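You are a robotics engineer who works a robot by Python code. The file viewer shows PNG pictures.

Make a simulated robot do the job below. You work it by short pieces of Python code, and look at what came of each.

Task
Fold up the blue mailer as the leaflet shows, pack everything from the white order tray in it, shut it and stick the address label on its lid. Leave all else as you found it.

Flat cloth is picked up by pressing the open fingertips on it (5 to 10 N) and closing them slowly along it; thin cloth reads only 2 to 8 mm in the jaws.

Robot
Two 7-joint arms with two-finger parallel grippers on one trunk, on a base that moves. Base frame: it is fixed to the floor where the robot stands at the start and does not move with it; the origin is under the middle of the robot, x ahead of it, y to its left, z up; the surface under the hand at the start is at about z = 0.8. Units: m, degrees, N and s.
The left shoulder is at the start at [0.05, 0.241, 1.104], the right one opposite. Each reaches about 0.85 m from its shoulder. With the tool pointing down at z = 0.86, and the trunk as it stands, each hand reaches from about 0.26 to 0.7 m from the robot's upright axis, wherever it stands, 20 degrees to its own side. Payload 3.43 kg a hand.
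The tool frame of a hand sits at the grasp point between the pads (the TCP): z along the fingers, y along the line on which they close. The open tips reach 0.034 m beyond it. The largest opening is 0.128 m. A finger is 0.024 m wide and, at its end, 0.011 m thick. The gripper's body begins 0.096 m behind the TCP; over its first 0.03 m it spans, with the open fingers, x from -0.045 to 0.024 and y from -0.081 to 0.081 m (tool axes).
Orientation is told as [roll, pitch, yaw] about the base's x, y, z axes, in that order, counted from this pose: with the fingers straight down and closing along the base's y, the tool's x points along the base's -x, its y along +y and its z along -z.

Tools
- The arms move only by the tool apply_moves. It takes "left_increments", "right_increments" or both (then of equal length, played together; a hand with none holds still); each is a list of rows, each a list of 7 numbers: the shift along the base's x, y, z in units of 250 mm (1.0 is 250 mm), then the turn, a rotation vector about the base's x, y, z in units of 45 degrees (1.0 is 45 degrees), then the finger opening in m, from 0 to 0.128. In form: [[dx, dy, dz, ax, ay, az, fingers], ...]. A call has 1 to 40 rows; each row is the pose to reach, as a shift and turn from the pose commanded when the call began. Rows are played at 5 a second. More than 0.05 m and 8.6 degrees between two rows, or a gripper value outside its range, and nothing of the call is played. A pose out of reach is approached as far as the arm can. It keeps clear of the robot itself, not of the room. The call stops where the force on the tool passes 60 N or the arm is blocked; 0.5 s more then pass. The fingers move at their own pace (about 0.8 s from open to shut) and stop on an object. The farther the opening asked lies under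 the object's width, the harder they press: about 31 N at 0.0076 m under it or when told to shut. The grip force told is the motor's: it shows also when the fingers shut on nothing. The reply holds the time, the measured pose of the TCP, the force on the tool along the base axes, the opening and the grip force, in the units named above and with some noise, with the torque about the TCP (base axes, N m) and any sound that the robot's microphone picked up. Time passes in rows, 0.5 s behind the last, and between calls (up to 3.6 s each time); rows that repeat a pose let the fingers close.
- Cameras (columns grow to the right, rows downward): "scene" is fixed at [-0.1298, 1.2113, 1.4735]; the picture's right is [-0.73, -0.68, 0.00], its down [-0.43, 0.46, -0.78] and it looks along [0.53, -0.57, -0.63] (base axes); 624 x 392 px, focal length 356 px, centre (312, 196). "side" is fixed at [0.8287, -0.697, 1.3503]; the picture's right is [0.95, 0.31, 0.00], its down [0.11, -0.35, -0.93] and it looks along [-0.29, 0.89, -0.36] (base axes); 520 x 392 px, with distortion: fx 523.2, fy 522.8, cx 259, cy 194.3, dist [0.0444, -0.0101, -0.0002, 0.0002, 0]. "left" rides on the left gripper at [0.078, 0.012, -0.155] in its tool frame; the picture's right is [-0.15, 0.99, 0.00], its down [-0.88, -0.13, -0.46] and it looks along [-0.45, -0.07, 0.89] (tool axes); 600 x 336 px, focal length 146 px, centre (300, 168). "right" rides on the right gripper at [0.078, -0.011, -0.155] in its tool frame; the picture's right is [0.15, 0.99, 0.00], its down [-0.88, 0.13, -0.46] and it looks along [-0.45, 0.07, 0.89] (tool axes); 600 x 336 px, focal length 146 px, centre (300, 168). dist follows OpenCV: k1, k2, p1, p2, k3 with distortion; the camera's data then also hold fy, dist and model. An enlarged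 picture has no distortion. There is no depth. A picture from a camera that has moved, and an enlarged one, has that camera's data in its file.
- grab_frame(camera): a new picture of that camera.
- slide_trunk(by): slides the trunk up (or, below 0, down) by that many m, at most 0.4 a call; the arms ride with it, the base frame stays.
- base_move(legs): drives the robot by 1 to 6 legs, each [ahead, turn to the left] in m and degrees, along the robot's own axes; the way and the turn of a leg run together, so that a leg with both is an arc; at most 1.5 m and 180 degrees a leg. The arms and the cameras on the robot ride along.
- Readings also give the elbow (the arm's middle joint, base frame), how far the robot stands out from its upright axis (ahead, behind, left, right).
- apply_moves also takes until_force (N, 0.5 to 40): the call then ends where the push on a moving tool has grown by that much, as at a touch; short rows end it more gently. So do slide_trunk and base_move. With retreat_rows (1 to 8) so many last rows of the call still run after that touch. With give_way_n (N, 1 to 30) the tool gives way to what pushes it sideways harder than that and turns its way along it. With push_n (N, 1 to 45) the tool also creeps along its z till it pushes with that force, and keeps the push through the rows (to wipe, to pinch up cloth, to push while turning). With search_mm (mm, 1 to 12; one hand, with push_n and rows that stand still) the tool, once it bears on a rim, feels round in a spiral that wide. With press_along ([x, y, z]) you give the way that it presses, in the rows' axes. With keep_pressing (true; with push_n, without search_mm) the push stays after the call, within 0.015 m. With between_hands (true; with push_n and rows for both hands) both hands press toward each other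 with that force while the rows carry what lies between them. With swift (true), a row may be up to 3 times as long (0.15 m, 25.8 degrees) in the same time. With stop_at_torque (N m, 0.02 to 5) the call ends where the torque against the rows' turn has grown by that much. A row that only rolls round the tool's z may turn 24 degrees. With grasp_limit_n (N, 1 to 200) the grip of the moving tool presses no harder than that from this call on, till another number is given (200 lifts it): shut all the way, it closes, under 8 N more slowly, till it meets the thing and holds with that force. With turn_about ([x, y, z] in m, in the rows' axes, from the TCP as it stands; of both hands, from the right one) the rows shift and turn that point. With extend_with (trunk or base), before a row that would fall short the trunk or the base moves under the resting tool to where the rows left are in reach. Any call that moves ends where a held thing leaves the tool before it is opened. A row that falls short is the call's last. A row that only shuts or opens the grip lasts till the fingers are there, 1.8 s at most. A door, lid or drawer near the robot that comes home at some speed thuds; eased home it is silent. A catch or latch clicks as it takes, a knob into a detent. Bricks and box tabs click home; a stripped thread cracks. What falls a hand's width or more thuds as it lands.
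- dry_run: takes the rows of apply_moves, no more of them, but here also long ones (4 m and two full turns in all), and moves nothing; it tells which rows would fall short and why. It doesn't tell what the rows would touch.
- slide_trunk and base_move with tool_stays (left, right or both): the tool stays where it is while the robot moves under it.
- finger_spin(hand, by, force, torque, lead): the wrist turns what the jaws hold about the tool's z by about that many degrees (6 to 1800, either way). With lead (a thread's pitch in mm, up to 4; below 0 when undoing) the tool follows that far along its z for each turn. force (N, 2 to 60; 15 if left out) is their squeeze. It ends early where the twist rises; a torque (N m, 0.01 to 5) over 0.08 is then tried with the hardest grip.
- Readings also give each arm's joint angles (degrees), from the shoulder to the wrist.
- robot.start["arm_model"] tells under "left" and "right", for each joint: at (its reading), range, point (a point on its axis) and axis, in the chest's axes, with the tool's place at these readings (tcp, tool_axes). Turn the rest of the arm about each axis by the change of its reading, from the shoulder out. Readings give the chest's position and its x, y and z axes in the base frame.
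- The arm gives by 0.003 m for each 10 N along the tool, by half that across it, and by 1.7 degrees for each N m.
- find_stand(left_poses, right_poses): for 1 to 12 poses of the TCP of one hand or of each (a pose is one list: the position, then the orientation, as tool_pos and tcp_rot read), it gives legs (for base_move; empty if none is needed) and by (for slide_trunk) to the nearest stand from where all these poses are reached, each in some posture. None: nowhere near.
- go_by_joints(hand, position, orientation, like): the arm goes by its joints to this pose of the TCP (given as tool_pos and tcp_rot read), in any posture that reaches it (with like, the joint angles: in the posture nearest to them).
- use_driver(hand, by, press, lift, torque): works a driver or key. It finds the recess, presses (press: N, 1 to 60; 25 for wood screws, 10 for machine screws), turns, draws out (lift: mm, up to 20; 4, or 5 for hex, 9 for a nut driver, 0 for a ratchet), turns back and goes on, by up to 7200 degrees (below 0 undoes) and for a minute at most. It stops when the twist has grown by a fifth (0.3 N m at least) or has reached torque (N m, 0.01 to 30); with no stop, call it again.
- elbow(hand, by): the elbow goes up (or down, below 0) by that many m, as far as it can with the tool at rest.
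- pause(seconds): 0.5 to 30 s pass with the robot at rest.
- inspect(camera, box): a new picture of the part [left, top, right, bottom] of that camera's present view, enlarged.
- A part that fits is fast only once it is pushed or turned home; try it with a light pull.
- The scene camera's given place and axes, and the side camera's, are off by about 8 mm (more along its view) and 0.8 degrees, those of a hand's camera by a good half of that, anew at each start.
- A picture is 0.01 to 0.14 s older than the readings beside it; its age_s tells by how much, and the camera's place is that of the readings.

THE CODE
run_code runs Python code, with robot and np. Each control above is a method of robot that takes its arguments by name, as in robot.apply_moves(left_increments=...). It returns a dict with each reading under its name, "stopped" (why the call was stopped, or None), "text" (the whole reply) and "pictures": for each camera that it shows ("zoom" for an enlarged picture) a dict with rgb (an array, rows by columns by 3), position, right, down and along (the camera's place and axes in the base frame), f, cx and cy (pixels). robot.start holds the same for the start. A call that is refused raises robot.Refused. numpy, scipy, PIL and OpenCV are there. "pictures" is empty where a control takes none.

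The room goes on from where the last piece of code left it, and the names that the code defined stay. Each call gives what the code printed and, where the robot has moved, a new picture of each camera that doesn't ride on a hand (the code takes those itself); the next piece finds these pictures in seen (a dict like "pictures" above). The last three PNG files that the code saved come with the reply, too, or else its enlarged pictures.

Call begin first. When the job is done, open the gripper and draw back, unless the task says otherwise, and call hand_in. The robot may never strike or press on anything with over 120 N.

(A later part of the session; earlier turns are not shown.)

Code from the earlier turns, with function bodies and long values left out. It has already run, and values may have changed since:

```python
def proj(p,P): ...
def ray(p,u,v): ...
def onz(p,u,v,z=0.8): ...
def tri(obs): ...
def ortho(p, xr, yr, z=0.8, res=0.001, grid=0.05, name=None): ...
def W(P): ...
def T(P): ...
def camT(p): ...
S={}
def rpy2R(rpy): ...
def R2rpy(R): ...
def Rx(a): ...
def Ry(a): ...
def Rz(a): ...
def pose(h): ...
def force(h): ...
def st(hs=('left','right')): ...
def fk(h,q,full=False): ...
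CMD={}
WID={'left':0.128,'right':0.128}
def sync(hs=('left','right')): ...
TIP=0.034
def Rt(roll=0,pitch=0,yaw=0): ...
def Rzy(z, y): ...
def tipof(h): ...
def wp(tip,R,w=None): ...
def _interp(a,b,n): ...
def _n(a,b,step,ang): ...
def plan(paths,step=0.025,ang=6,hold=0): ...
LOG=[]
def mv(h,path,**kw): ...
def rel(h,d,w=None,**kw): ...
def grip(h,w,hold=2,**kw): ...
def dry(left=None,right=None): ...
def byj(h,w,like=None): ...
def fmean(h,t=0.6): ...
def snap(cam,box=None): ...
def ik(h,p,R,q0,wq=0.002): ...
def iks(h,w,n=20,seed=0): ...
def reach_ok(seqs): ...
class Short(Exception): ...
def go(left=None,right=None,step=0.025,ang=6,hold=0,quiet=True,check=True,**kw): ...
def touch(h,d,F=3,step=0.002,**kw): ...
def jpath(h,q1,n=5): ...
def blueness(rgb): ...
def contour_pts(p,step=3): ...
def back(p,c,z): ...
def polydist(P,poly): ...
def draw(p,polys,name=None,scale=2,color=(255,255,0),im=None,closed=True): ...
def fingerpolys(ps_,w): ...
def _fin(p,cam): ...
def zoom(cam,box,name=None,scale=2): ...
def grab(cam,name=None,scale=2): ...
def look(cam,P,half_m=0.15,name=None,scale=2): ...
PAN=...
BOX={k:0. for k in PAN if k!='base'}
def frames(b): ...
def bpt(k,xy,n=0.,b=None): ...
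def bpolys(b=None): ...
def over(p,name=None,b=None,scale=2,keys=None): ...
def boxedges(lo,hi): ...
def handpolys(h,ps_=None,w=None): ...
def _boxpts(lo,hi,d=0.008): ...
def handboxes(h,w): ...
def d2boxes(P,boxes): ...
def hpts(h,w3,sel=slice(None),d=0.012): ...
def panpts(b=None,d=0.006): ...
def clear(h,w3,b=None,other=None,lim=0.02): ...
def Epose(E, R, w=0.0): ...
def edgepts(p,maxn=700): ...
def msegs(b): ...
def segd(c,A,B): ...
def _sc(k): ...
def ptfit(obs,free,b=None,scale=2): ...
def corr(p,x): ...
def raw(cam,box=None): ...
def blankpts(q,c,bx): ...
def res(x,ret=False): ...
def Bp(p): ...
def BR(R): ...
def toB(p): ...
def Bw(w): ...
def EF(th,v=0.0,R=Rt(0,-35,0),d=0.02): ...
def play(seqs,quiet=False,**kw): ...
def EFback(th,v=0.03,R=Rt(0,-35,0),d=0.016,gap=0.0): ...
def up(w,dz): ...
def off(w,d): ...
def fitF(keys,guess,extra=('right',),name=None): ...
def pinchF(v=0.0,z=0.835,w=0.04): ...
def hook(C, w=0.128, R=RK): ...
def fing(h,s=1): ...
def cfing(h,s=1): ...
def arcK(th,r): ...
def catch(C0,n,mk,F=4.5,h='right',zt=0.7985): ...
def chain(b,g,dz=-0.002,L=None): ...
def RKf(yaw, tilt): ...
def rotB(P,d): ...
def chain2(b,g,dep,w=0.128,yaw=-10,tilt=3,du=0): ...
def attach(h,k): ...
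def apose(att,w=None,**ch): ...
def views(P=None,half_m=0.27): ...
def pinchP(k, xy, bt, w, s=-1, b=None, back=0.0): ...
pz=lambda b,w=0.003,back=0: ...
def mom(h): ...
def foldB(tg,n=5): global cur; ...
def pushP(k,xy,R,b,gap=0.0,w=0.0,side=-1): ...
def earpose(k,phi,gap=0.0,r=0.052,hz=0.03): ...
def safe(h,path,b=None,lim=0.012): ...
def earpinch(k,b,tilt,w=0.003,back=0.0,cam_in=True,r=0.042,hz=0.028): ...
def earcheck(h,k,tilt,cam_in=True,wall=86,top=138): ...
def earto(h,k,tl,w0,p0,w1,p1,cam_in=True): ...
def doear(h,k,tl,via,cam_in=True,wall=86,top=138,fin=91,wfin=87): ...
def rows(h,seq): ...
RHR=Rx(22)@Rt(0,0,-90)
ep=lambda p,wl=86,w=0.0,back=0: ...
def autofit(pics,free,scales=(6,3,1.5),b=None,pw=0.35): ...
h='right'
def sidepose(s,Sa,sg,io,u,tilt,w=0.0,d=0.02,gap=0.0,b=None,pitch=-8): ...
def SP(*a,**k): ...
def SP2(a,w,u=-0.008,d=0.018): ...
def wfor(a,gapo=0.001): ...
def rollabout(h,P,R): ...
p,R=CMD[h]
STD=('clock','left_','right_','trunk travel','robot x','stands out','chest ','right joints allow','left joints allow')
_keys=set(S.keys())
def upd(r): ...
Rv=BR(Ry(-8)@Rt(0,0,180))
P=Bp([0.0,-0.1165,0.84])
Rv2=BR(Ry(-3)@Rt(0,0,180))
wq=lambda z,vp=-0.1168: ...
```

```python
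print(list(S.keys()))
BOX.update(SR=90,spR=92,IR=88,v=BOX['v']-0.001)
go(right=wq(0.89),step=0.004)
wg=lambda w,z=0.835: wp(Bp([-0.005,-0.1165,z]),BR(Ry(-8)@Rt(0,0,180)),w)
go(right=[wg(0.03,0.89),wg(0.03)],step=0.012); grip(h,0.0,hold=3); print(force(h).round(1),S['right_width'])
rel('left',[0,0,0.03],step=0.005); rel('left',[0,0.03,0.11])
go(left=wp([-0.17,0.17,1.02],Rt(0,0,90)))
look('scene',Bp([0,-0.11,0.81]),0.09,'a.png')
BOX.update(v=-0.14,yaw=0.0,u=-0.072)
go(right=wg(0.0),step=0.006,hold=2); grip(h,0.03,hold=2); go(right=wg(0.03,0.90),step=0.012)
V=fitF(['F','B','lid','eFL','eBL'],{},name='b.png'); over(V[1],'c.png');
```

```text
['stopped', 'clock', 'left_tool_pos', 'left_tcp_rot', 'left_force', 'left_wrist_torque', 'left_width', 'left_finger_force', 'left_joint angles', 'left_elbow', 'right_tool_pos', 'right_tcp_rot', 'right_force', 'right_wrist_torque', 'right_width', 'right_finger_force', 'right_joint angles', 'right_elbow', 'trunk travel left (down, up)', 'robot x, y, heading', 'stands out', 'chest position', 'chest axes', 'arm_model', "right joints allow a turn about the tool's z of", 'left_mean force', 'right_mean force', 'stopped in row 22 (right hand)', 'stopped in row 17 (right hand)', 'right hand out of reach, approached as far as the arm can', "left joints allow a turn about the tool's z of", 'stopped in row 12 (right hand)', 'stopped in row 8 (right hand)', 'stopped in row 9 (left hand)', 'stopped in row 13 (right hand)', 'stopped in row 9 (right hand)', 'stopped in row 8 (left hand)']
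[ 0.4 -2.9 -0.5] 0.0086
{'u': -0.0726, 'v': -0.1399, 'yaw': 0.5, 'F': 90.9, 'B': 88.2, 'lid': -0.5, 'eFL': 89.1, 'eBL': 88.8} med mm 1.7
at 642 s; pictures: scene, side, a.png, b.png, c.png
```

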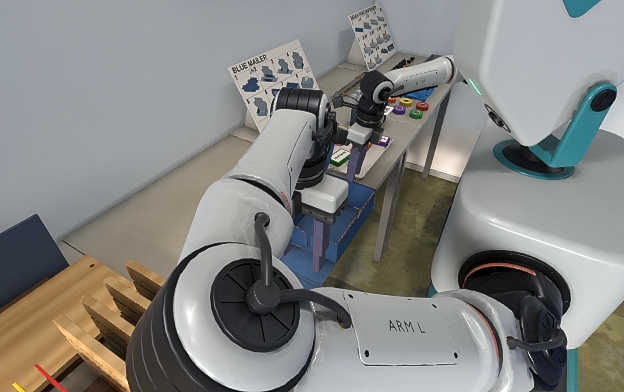

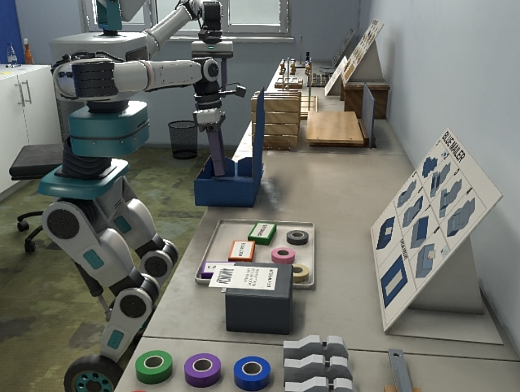

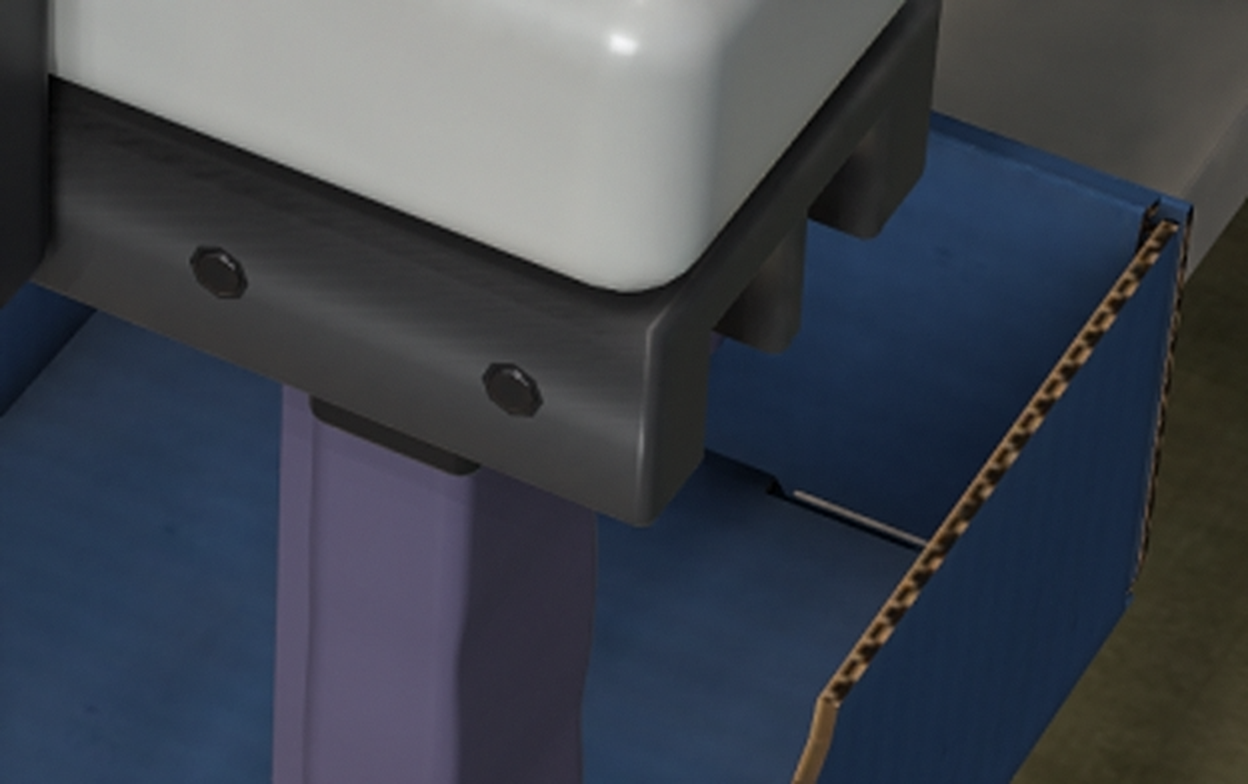

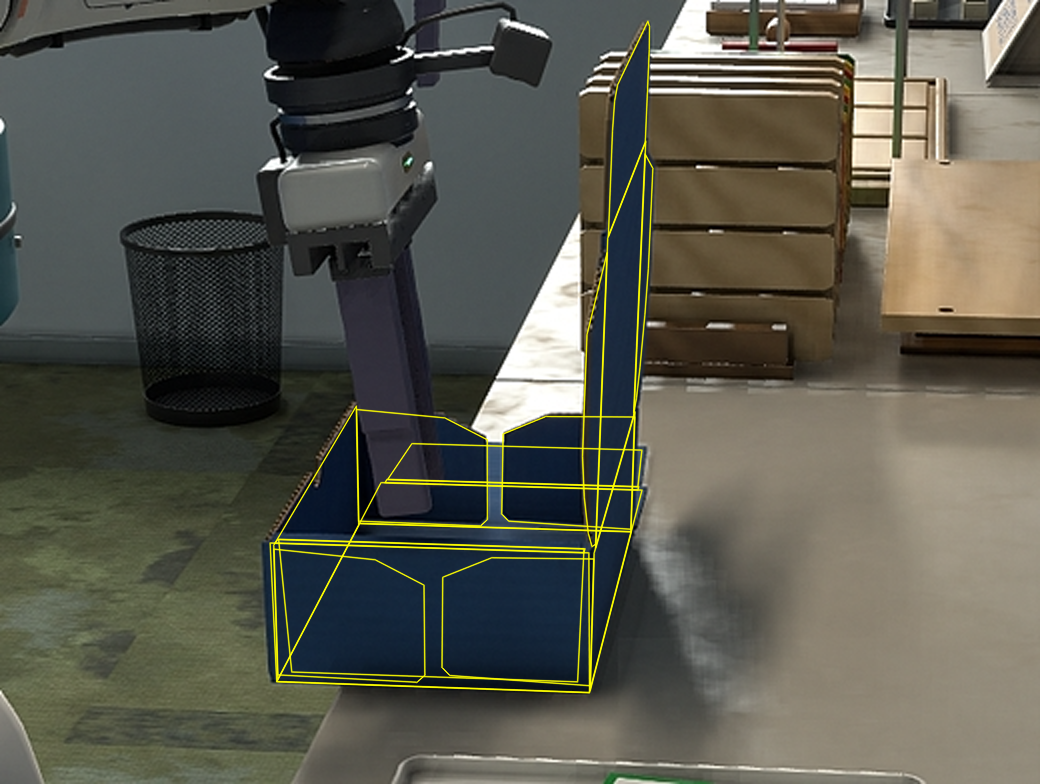

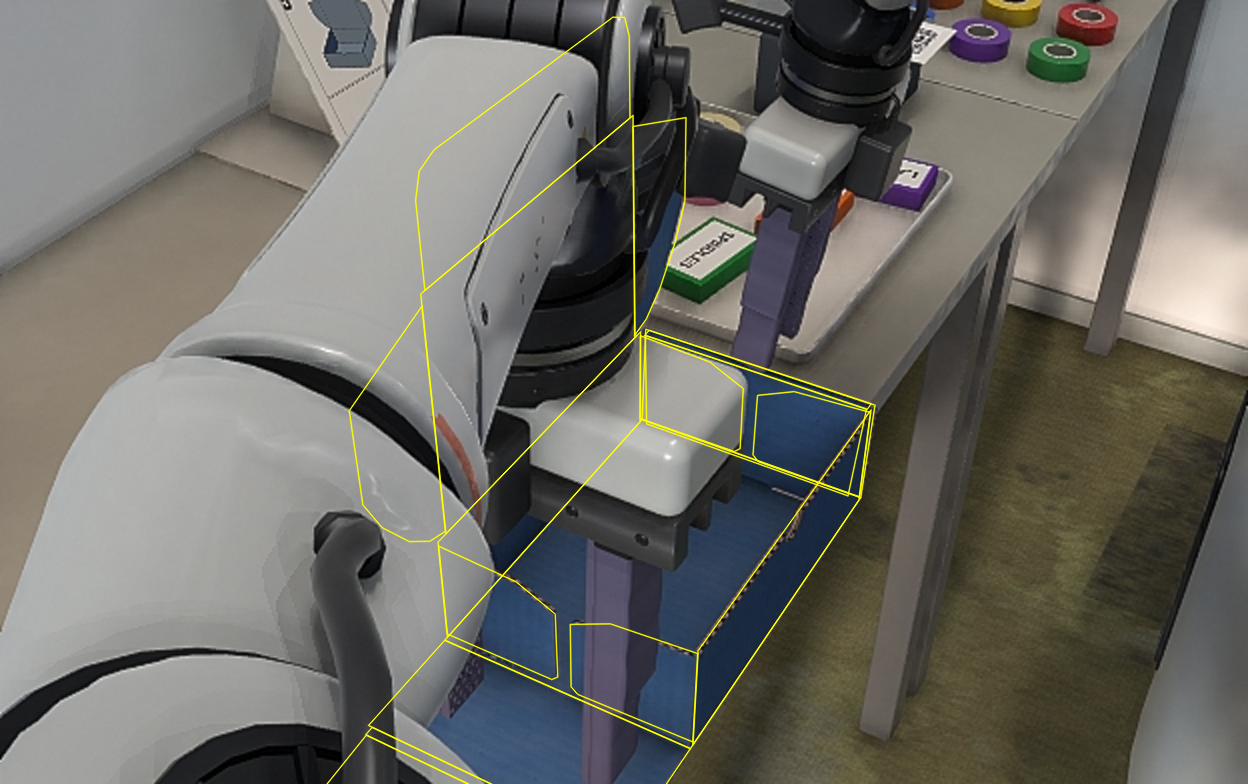

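```python
wr=Bw(wp([0.004,-0.05,0.808],RHR,0.055)); path=[off(up(wr,0.11),[-0.03,0,0]),up(wr,0.10),up(wr,0.01)]; safe('right',path); go(right=path)
touch('right',[0,0,-0.025],4); rel('right',[0,0,-0.010]); print(fmean('right'))
pa=zoom('right',[150,0,450,170]); V=views()+[pa]
autofit(V,['u','v','yaw','B','F','eBL','eFL']); over(pa,'a.png')
s=1;h='left'
ph1=[sidepose(s,Sa,min(9,Sa*0.25),min(8,Sa*0.22),-0.062+0.05*np.clip((Sa-25)/55,0,1),35-15*np.clip((Sa-55)/35,0,1)) for Sa in range(0,91,5)]
for w,bb in ph1[::3]: print(round(bb['SL']),clear(h,w,bb,lim=0.03))
w0=sidepose(s,0,0,0,-0.062,35,gap=0.006)[0]
pre=[wp([-0.19,0.13,0.96],Rt(-10,0,130),0),off(w0,[-0.03,0.0,0.11]),off(w0,[-0.03,0.008,-0.003]),off(w0,[0,0,-0.003])]
safe(h,pre,lim=0.03); r=dry(left=pre+[w for w,_ in ph1])
```

```text
min clearance {'DR.BODY': 12}
  ** reading stopped in row 7 (right hand) : the force on the tool changed by as much as was asked; the commanded pose now lies on the row's line, as far along as the tool got
touch tip [-0.0683 -0.1903  0.8076] F [ 0.4 -0.9  1.3]
(array([-0.06792965, -0.19029642,  0.80718765]), array([-4.7356763 , -3.48473385, 20.6       ]))
{'u': -0.0727, 'v': -0.1381, 'yaw': 0.1, 'B': 88.2, 'F': 90.8, 'eBL': 92.1, 'eFL': 90.9} med mm 1.6
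0 {'table': 8, 'wood': 29, 'IL.f': 2}
15 {'table': 23, 'IL.f': 2}
30 {'IL.f': 2}
45 {'IL.f': 2}
60 {'IL.f': 2}
75 {'IL.f': 1}
90 {'IL.f': 1}
min clearance {'IL.f': 10, 'table': 8, 'wood': 22}
every row is in reach
at 650 s; pictures: scene, side, a.png
```

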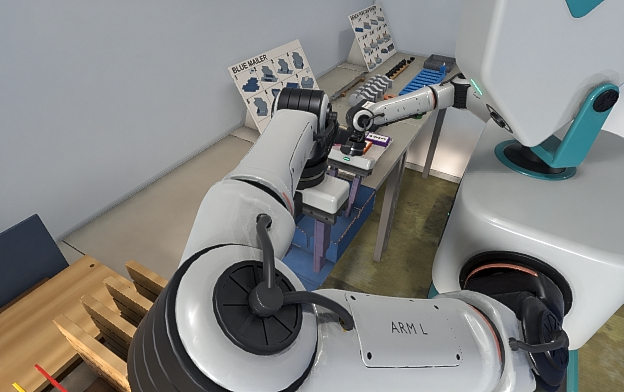

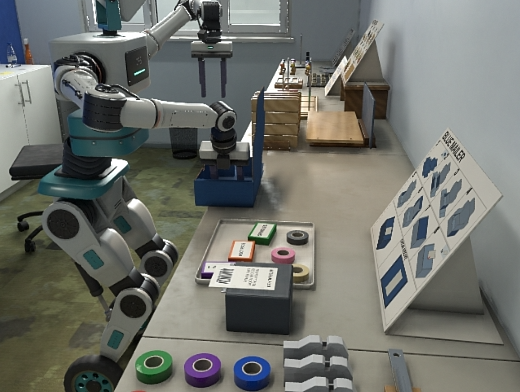

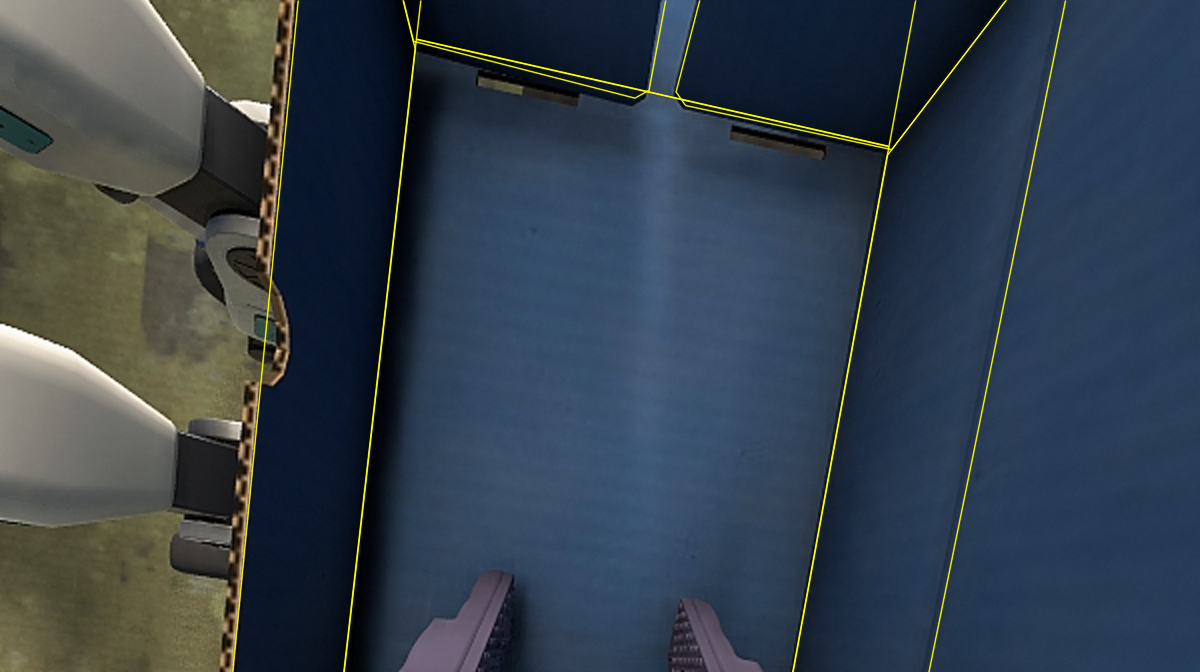

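```python
def upd(r):
    for k,v in r.items():
        if k not in('pictures','text'):
            if k not in _keys and not k.endswith('z of') and not k.startswith('stopped in'): print('  ** reading',k,':',v)
            else: S[k]=v
    return r
BOX.update(v=-0.139,yaw=0.2,F=89.5)
go(left=pre[:3],step=0.018); print('elbow',T(S['left_elbow']).round(2)); go(left=pre[3],step=0.005); print(force(h).round(1))
go(left=[w for w,_ in ph1[:10]],step=0.007); print(force(h).round(1),force('right').round(1))
assert np.linalg.norm(force(h))<8
go(left=[w for w,_ in ph1[10:]],step=0.007); print(force(h).round(1))
go(left=[SP(90,a/2,a/2,-0.012,20-10*(a-17)/33) for a in(25,33,41,50)],step=0.006); print(force(h).round(1),force('right').round(1))
V=fitF(['SL','spL','IL'],{'SL':89,'spL':26,'IL':22},name='a.png'); over(V[2],'b.png'); grab('left','c.png');
```

```text
elbow [-0.34  0.53  1.13]
[ 0.5 -0.3  0.1]
[-1.5  0.9 -0.9] [-1.3 -2.2 17.3]
[-0.2  0.9  0.3]
[1.  3.6 0.9] [-0.8 -1.4 17.9]
{'u': -0.0694, 'v': -0.1382, 'yaw': -1.0, 'SL': 72.7, 'spL': 11.8, 'IL': 8.7} med mm 4.0
at 670 s; pictures: scene, side, a.png, b.png, c.png
```

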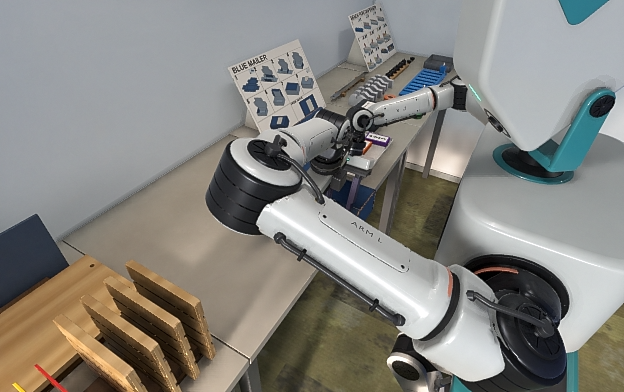

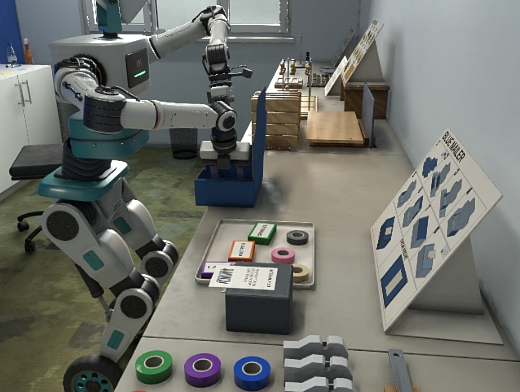

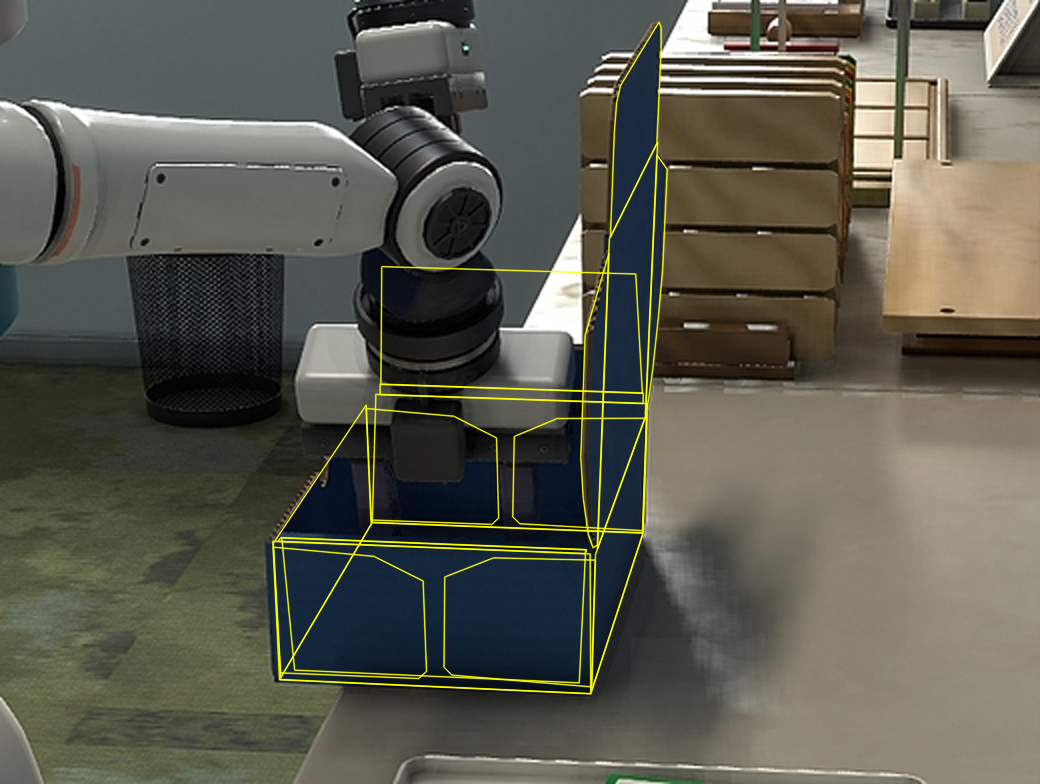

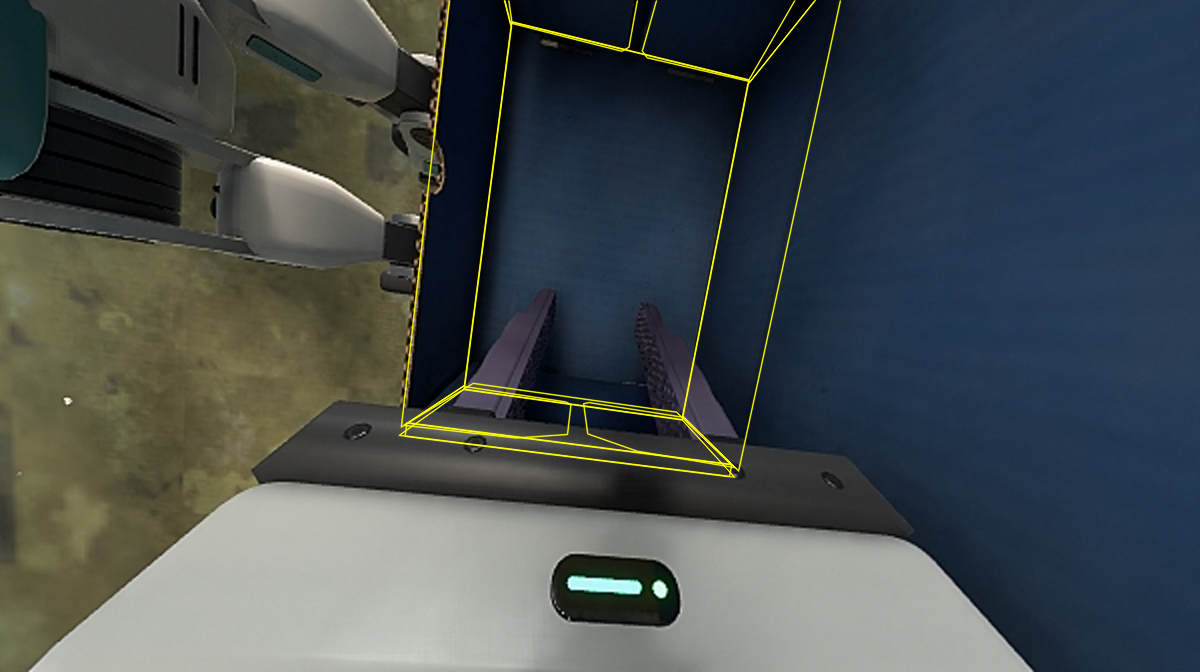

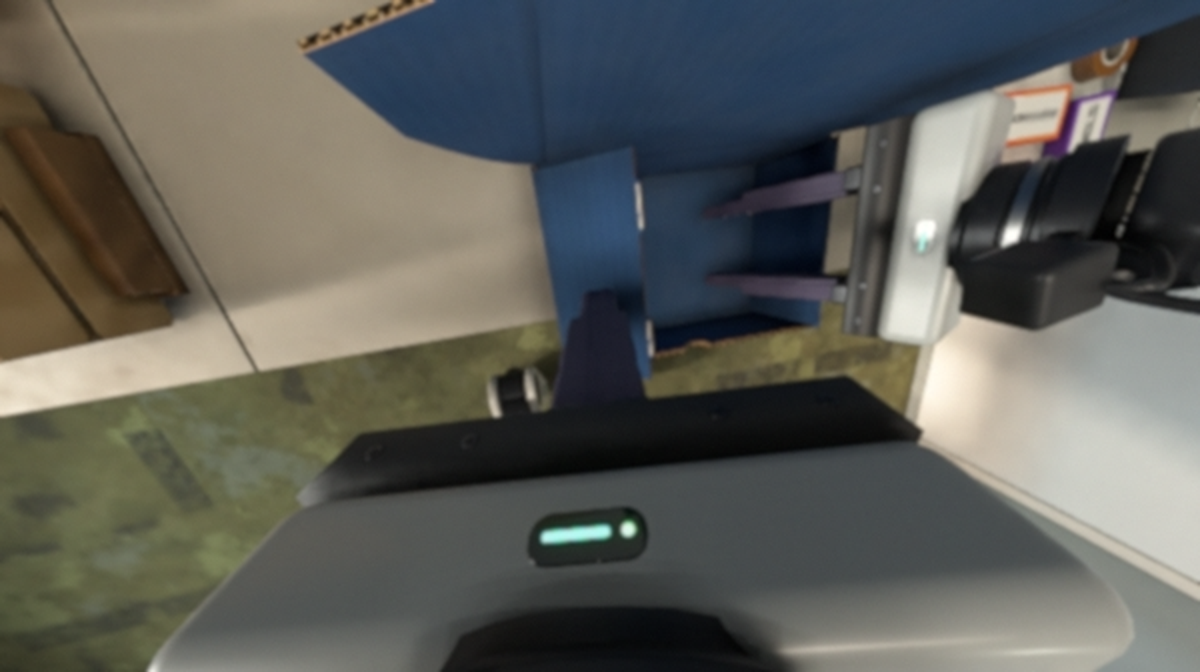

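```python
BOX.update(u=-0.0727,v=-0.139,yaw=0.2,SL=90,spL=25,IL=25)
print(BOX); print(h,s); st()
```

```text
{'F': 89.5, 'B': 88.21857062044177, 'lid': -0.5274883295073471, 'tuck': 0, 'eFL': 90.90940194476613, 'eBL': 92.07573723356764, 'SL': 90, 'spL': 25, 'IL': 25, 'DL': 0.0, 'eFR': 89.49747640686445, 'eBR': 91.4187419038031, 'SR': 90, 'spR': 92, 'IR': 88, 'DR': 2, 'u': -0.0727, 'v': -0.139, 'yaw': 0.2, 'z': 0.0}
left 1
left tcp [-0.0891 -0.043   0.9442] tip [-0.0842 -0.0488  0.9111] rpy [  10.1    8.1 -178.4] F [1.  3.6 0.9] M [0.08 0.   0.  ] w 0.0002 g 23.5 q [114, 10, -108, 100, -76, 63, 86]
right tcp [-0.0652 -0.202   0.8382] tip [-0.0653 -0.1893  0.8067] rpy [  0.   21.9 -89.6] F [-0.8 -1.4 17.9] M [-0.03  0.12 -0.13] w 0.0553 g 0.1 q [83, 58, -95, 104, -80, 65, -49]
at 670 s; pictures: none, as the robot has not moved
```

```python
import inspect as _i
print(PAN)
p1=grab('side'); over(p1,'a_side.png')
p2=grab('right'); over(p2,'a_right.png')
p3=grab('left'); over(p3,'a_left.png')
```

```text
{'base': (None, None, None, [(-0.0785, -0.11850680000000001), (0.0785, -0.11850680000000001), (0.0785, 0.11850680000000001), (-0.0785, 0.11850680000000001)]), 'F': ('base', (-0.0785, 0.0), (0, 1), [(-0.0785, -0.11569), (-0.0785, 0.11569), (-0.15, 0.11569), (-0.15, -0.11569)]), 'B': ('base', (0.0785, 0.0), (0, -1), [(0.0785, -0.11569), (0.0785, 0.11569), (0.151, 0.11569), (0.151, -0.11569)]), 'lid': ('B', (0.151, 0.0), (0, -1), [(0.151, -0.108145), (0.151, 0.108145), (0.306, 0.108145), (0.306, -0.108145)]), 'tuck': ('lid', (0.306, 0.0), (0, -1), [(0.306, -0.104624), (0.306, 0.104624), (0.356, 0.104624), (0.369, 0.099594), (0.374, 0.086516), (0.374, -0.086516), (0.369, -0.099594), (0.356, -0.104624)]), 'eFL': ('F', (0, 0.11569), (1, 0), [(-0.081, 0.11569), (-0.081, 0.18611),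 (-0.085, 0.190134), (-0.133, 0.190134), (-0.145, 0.16599), (-0.148, 0.11569)]), 'eBL': ('B', (0, 0.11569), (1, 0), [(0.081, 0.11569), (0.081, 0.18611), (0.085, 0.190134), (0.133, 0.190134), (0.145, 0.16599), (0.148, 0.11569)]), 'SL': ('base', (0, 0.11850680000000001), (1, 0), [(-0.0785, 0.11850680000000001), (-0.0785, 0.192146), (0.0785, 0.192146), (0.0785, 0.11850680000000001)]), 'spL': ('SL', (0, 0.192146), (1, 0), [(-0.076, 0.192146), (-0.076, 0.198182), (0.076, 0.198182), (0.076, 0.192146)]), 'IL': ('spL', (0, 0.198182), (1, 0), [(-0.0755, 0.198182), (-0.072, 0.268602), (0.072, 0.268602), (0.0755, 0.198182)]), 'DL': ('lid', (0, 0.108145), (1, 0), [(0.153, 0.108145), (0.157, 0.122732), (0.17, 0.139834), (0.195, 0.159954), (0.219, 0.172026), (0.277, 0.172026), (0.299, 0.108145)]), 'eFR': ('F', (0, -0.11569), (-1, 0), [(-0.081, -0.11569), (-0.081, -0.18611), (-0.085, -0.190134), (-0.133, -0.190134), (-0.145, -0.16599), (-0.148, -0.11569)]), 'eBR': ('B', (0, -0.11569), (-1, 0), [(0.081, -0.11569), (0.081, -0.18611), (0.085, -0.190134), (0.133, -0.190134), (0.145, -0.16599), (0.148, -0.11569)]), 'SR': ('base', (0, -0.11850680000000001), (-1, 0), [(-0.0785, -0.11850680000000001), (-0.0785, -0.192146), (0.0785, -0.192146), (0.0785, -0.11850680000000001)]), 'spR': ('SR', (0, -0.192146), (-1, 0), [(-0.076, -0.192146), (-0.076, -0.198182), (0.076, -0.198182), (0.076, -0.192146)]), 'IR': ('spR', (0, -0.198182), (-1, 0), [(-0.0755, -0.198182), (-0.072, -0.268602), (0.072, -0.268602), (0.0755, -0.198182)]), 'DR': ('lid', (0, -0.108145), (-1, 0), [(0.153, -0.108145), (0.157, -0.122732), (0.17, -0.139834), (0.195, -0.159954), (0.219, -0.172026), (0.277, -0.172026), (0.299, -0.108145)])}
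at 670 s; pictures: a_side.png, a_right.png, a_left.png
```

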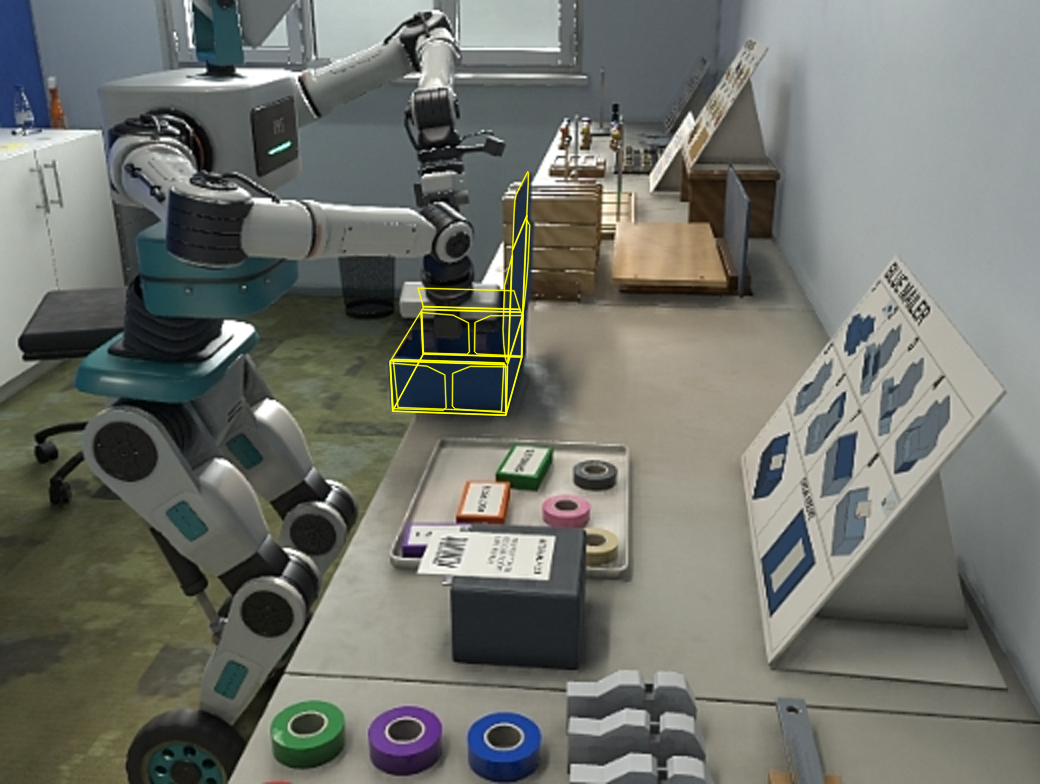

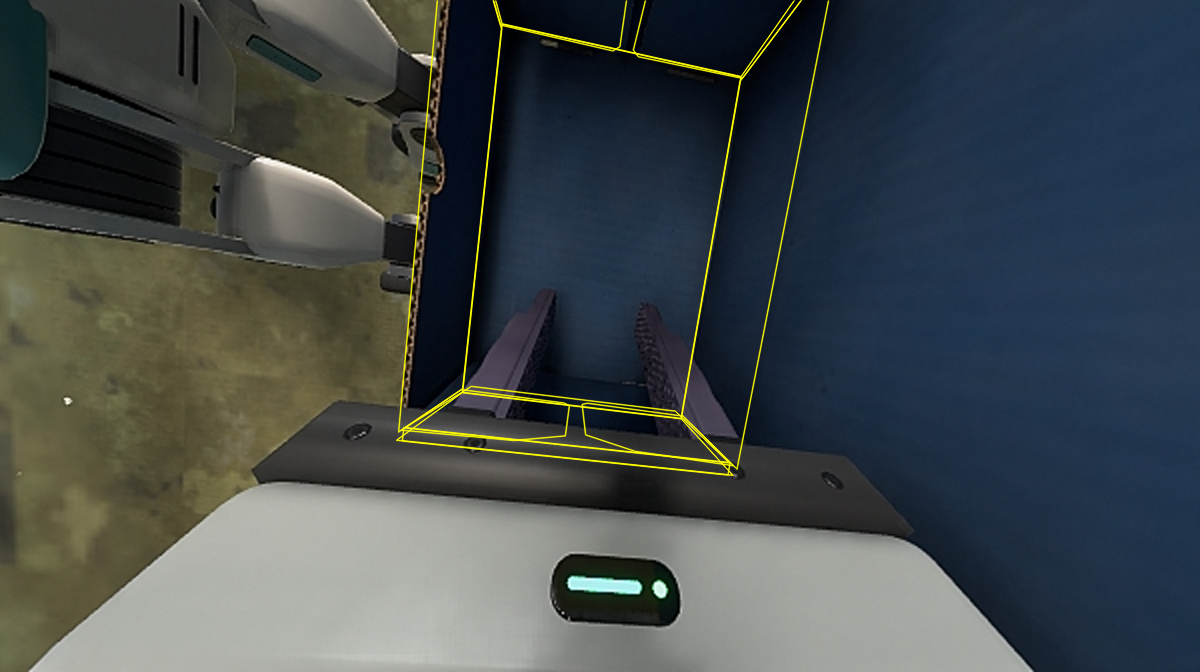

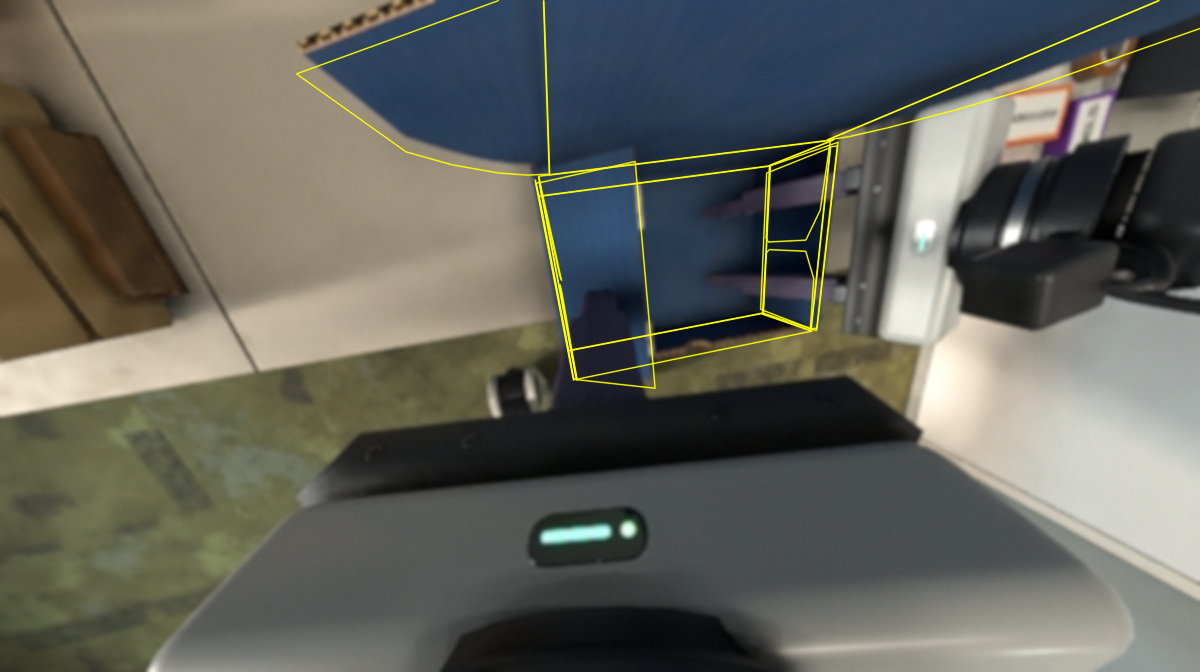

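```python
h='left'; s=1
path=[SP(90,25+(i+1)*0.7,25+(i+1)*0.7,-0.010,10-10*(i+1)/7,w=0.012*(i+1),d=0.019) for i in range(7)]
path2=[SP2(a,0.084) for a in (66,72,80,89,91,100,110,120)]
for w_ in path[-1:]+path2:
    print((toB(w_[0]+TIP*w_[1][:,2])).round(4), {k:v for k,v in clear(h,w_).items() if not k.startswith(('IL.f','spL.f'))})
```

```text
[-0.01    0.1248  0.9075] {}
[-0.008   0.1209  0.9029] {}
[-0.008   0.1186  0.8976] {}
[-0.008   0.1163  0.8903] {}
[-0.008   0.1149  0.8819] {}
[-0.008   0.1148  0.8801] {}
[-0.008   0.1148  0.8733] {}
[-0.008   0.1161  0.8658] {}
[-0.008   0.1187  0.8587] {}
at 670 s; pictures: none, as the robot has not moved
```

```python
r=mv(h,path,step=0.003); st()
for w_ in path2:
    r=mv(h,w_,step=0.004); print(force(h).round(1),force('right').round(1),r['stopped'])
st()
BOX.update(spL=60,IL=60)
p2=grab('right'); over(p2,'a_right.png')
p3=grab('left'); over(p3,'a_left.png')
```

```text
left tcp [-0.0895 -0.0146  0.9435] tip [-0.0846 -0.0148  0.9099] rpy [   0.5    8.4 -179.6] F [ 0.5 -1.2  2.5] M [-0.15  0.01  0.06] w 0.0838 g 0.5 q [116, 8, -110, 98, -74, 70, 85]
right tcp [-0.0652 -0.202   0.8382] tip [-0.0653 -0.1893  0.8067] rpy [  0.   21.9 -89.6] F [-1.5 -1.9 19.3] M [-0.05  0.11 -0.13] w 0.0553 g 0.1 q [83, 58, -95, 104, -80, 65, -49]
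[-2.1  0.8  1.8] [-0.6 -3.  18.2] None
[-0.5  0.6  0.9] [-0.2 -1.  18.4] None
[-2.2  0.2  2. ] [ 0.4 -1.7 17.4] None
[ 0.9 -1.2  2.2] [-0.5 -2.2 18.6] None
[ 1.6 -0.2  2.2] [-0.6 -1.5 17.9] None
[-0.9 -0.   3.3] [-0.4 -1.  18.8] None
[-0.4 -1.3  2.3] [-2.1 -1.5 18.7] None
[ 0.2 -0.6  2.2] [-0.7 -0.9 18.4] None
left tcp [-0.0862 -0.0209  0.8932] tip [-0.0812 -0.0211  0.8596] rpy [   0.3    8.4 -179.8] F [ 0.2 -0.6  2.2] M [-0.13  0.05  0.  ] w 0.0836 g 0.3 q [111, 5, -114, 97, -79, 66, 87]
right tcp [-0.0651 -0.202   0.8382] tip [-0.0652 -0.1894  0.8067] rpy [  0.   21.9 -89.5] F [-0.7 -0.9 18.4] M [-0.    0.12 -0.15] w 0.0553 g 0.1 q [83, 58, -95, 104, -80, 65, -49]
at 679 s; pictures: scene, side, a_right.png, a_left.png
```

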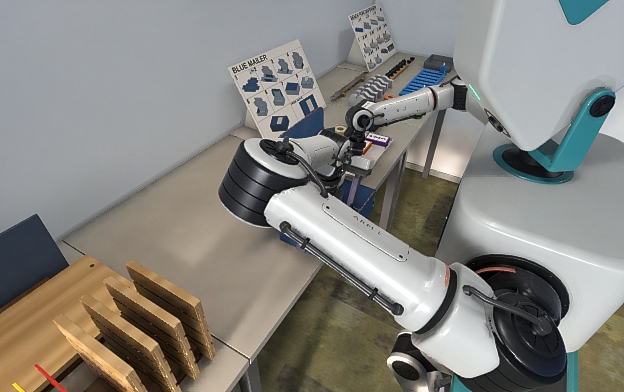

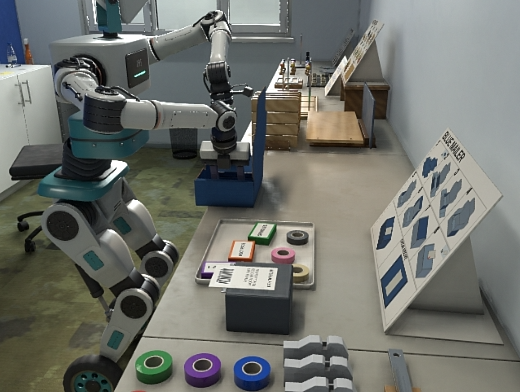

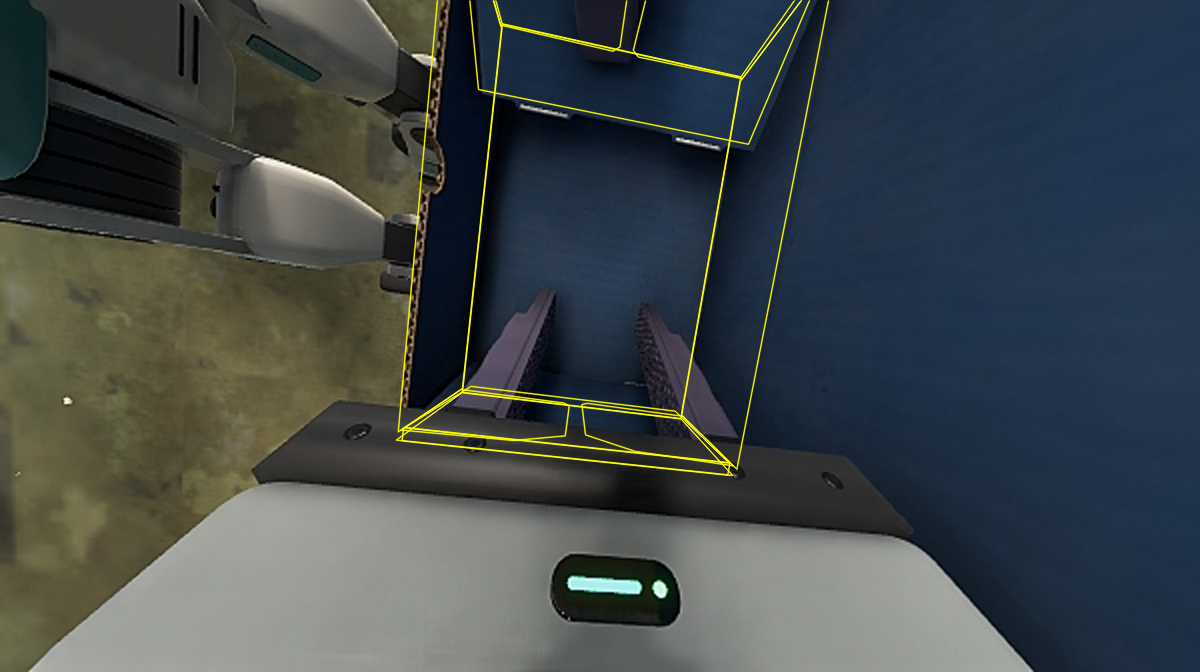

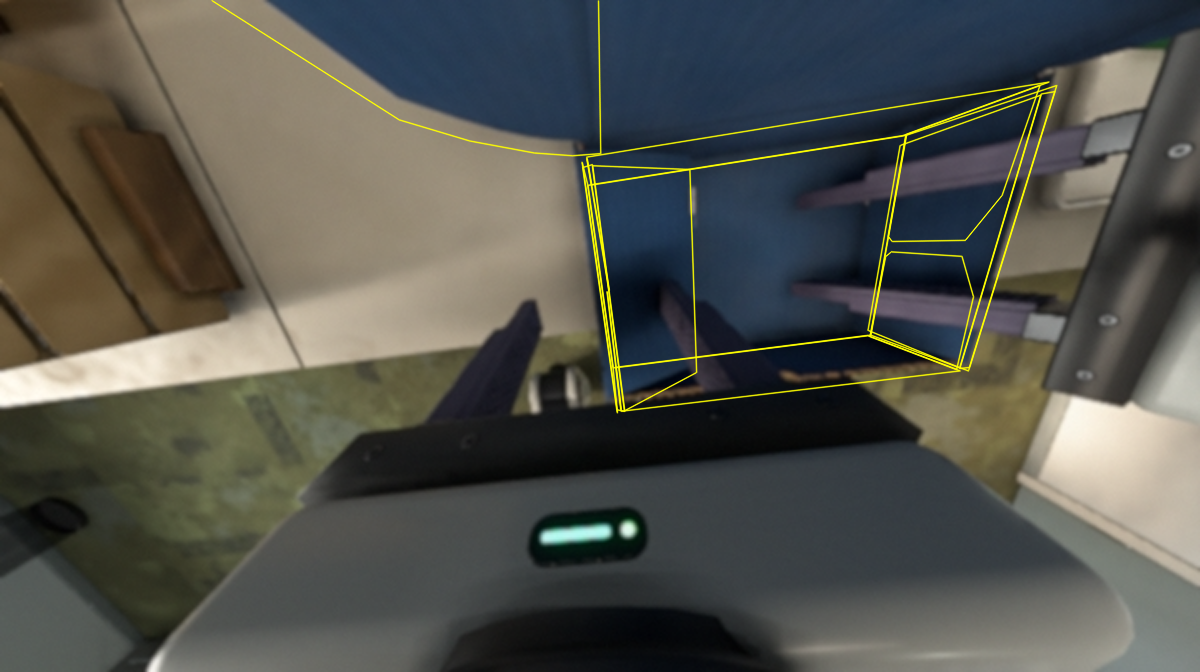

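```python
w1=wfor(120,0.004); print(w1)
r=mv(h,[SP2(120,0.084+(w1-0.084)*(i+1)/4) for i in range(4)],step=0.003); print(force(h).round(1),force('right').round(1))
for a in (126,131,136,141,146,150,154,158,162):
    r=mv(h,SP2(a,wfor(a,0.0025)),step=0.003); print(a,round(WID[h],4),round(S['left_opening'],4) if 'left_opening' in S else '',force(h).round(1),force('right').round(1),r['stopped'])
st()
BOX.update(spL=81,IL=81)
z=look('right',Bp([0,0.11,0.82]),0.1,'a_right.png')
p3=grab('left'); over(p3,'a_left.png')
```

```text
0.0473481015619943
[0.3 0.4 2.2] [-1.3 -2.4 18. ]
126 0.0438  [ 0.5 -0.8  1.6] [-1.6 -0.3 18.6] None
131 0.0417  [ 0.1 -3.6  1.4] [-1.  -0.5 18.5] None
136 0.0394  [ 0.1 -2.7  1.2] [-0.5 -1.7 18.2] None
141 0.0369  [ 0.2 -0.1  3.4] [ 0.7 -0.9 18.8] None
146 0.0342  [ 0.5 -1.1  3.4] [ 0.2 -1.  18.4] None
150 0.0318  [-2.2  0.5  4.5] [ 0.6 -0.5 17.9] None
154 0.0294  [-0.6 -0.9  4.8] [-1.1 -1.  18. ] None
158 0.0268  [-0.9  0.7  4.7] [-0.2 -0.8 18.9] None
162 0.0242  [ 0.9 -1.2  3.6] [-0.2 -0.4 17.5] None
left tcp [-0.0853 -0.0292  0.8731] tip [-0.0803 -0.0291  0.8395] rpy [   0.     8.4 -179.5] F [ 0.9 -1.2  3.6] M [-0.02 -0.05  0.03] w 0.0239 g 1.9 q [110, 2, -116, 96, -80, 64, 88]
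right tcp [-0.0651 -0.2019  0.8382] tip [-0.0652 -0.1893  0.8067] rpy [  0.   21.9 -89.5] F [-0.2 -0.4 17.5] M [-0.01  0.15 -0.15] w 0.0553 g 0.0 q [83, 58, -95, 104, -80, 65, -49]
at 687 s; pictures: scene, side, a_right.png, a_left.png
```

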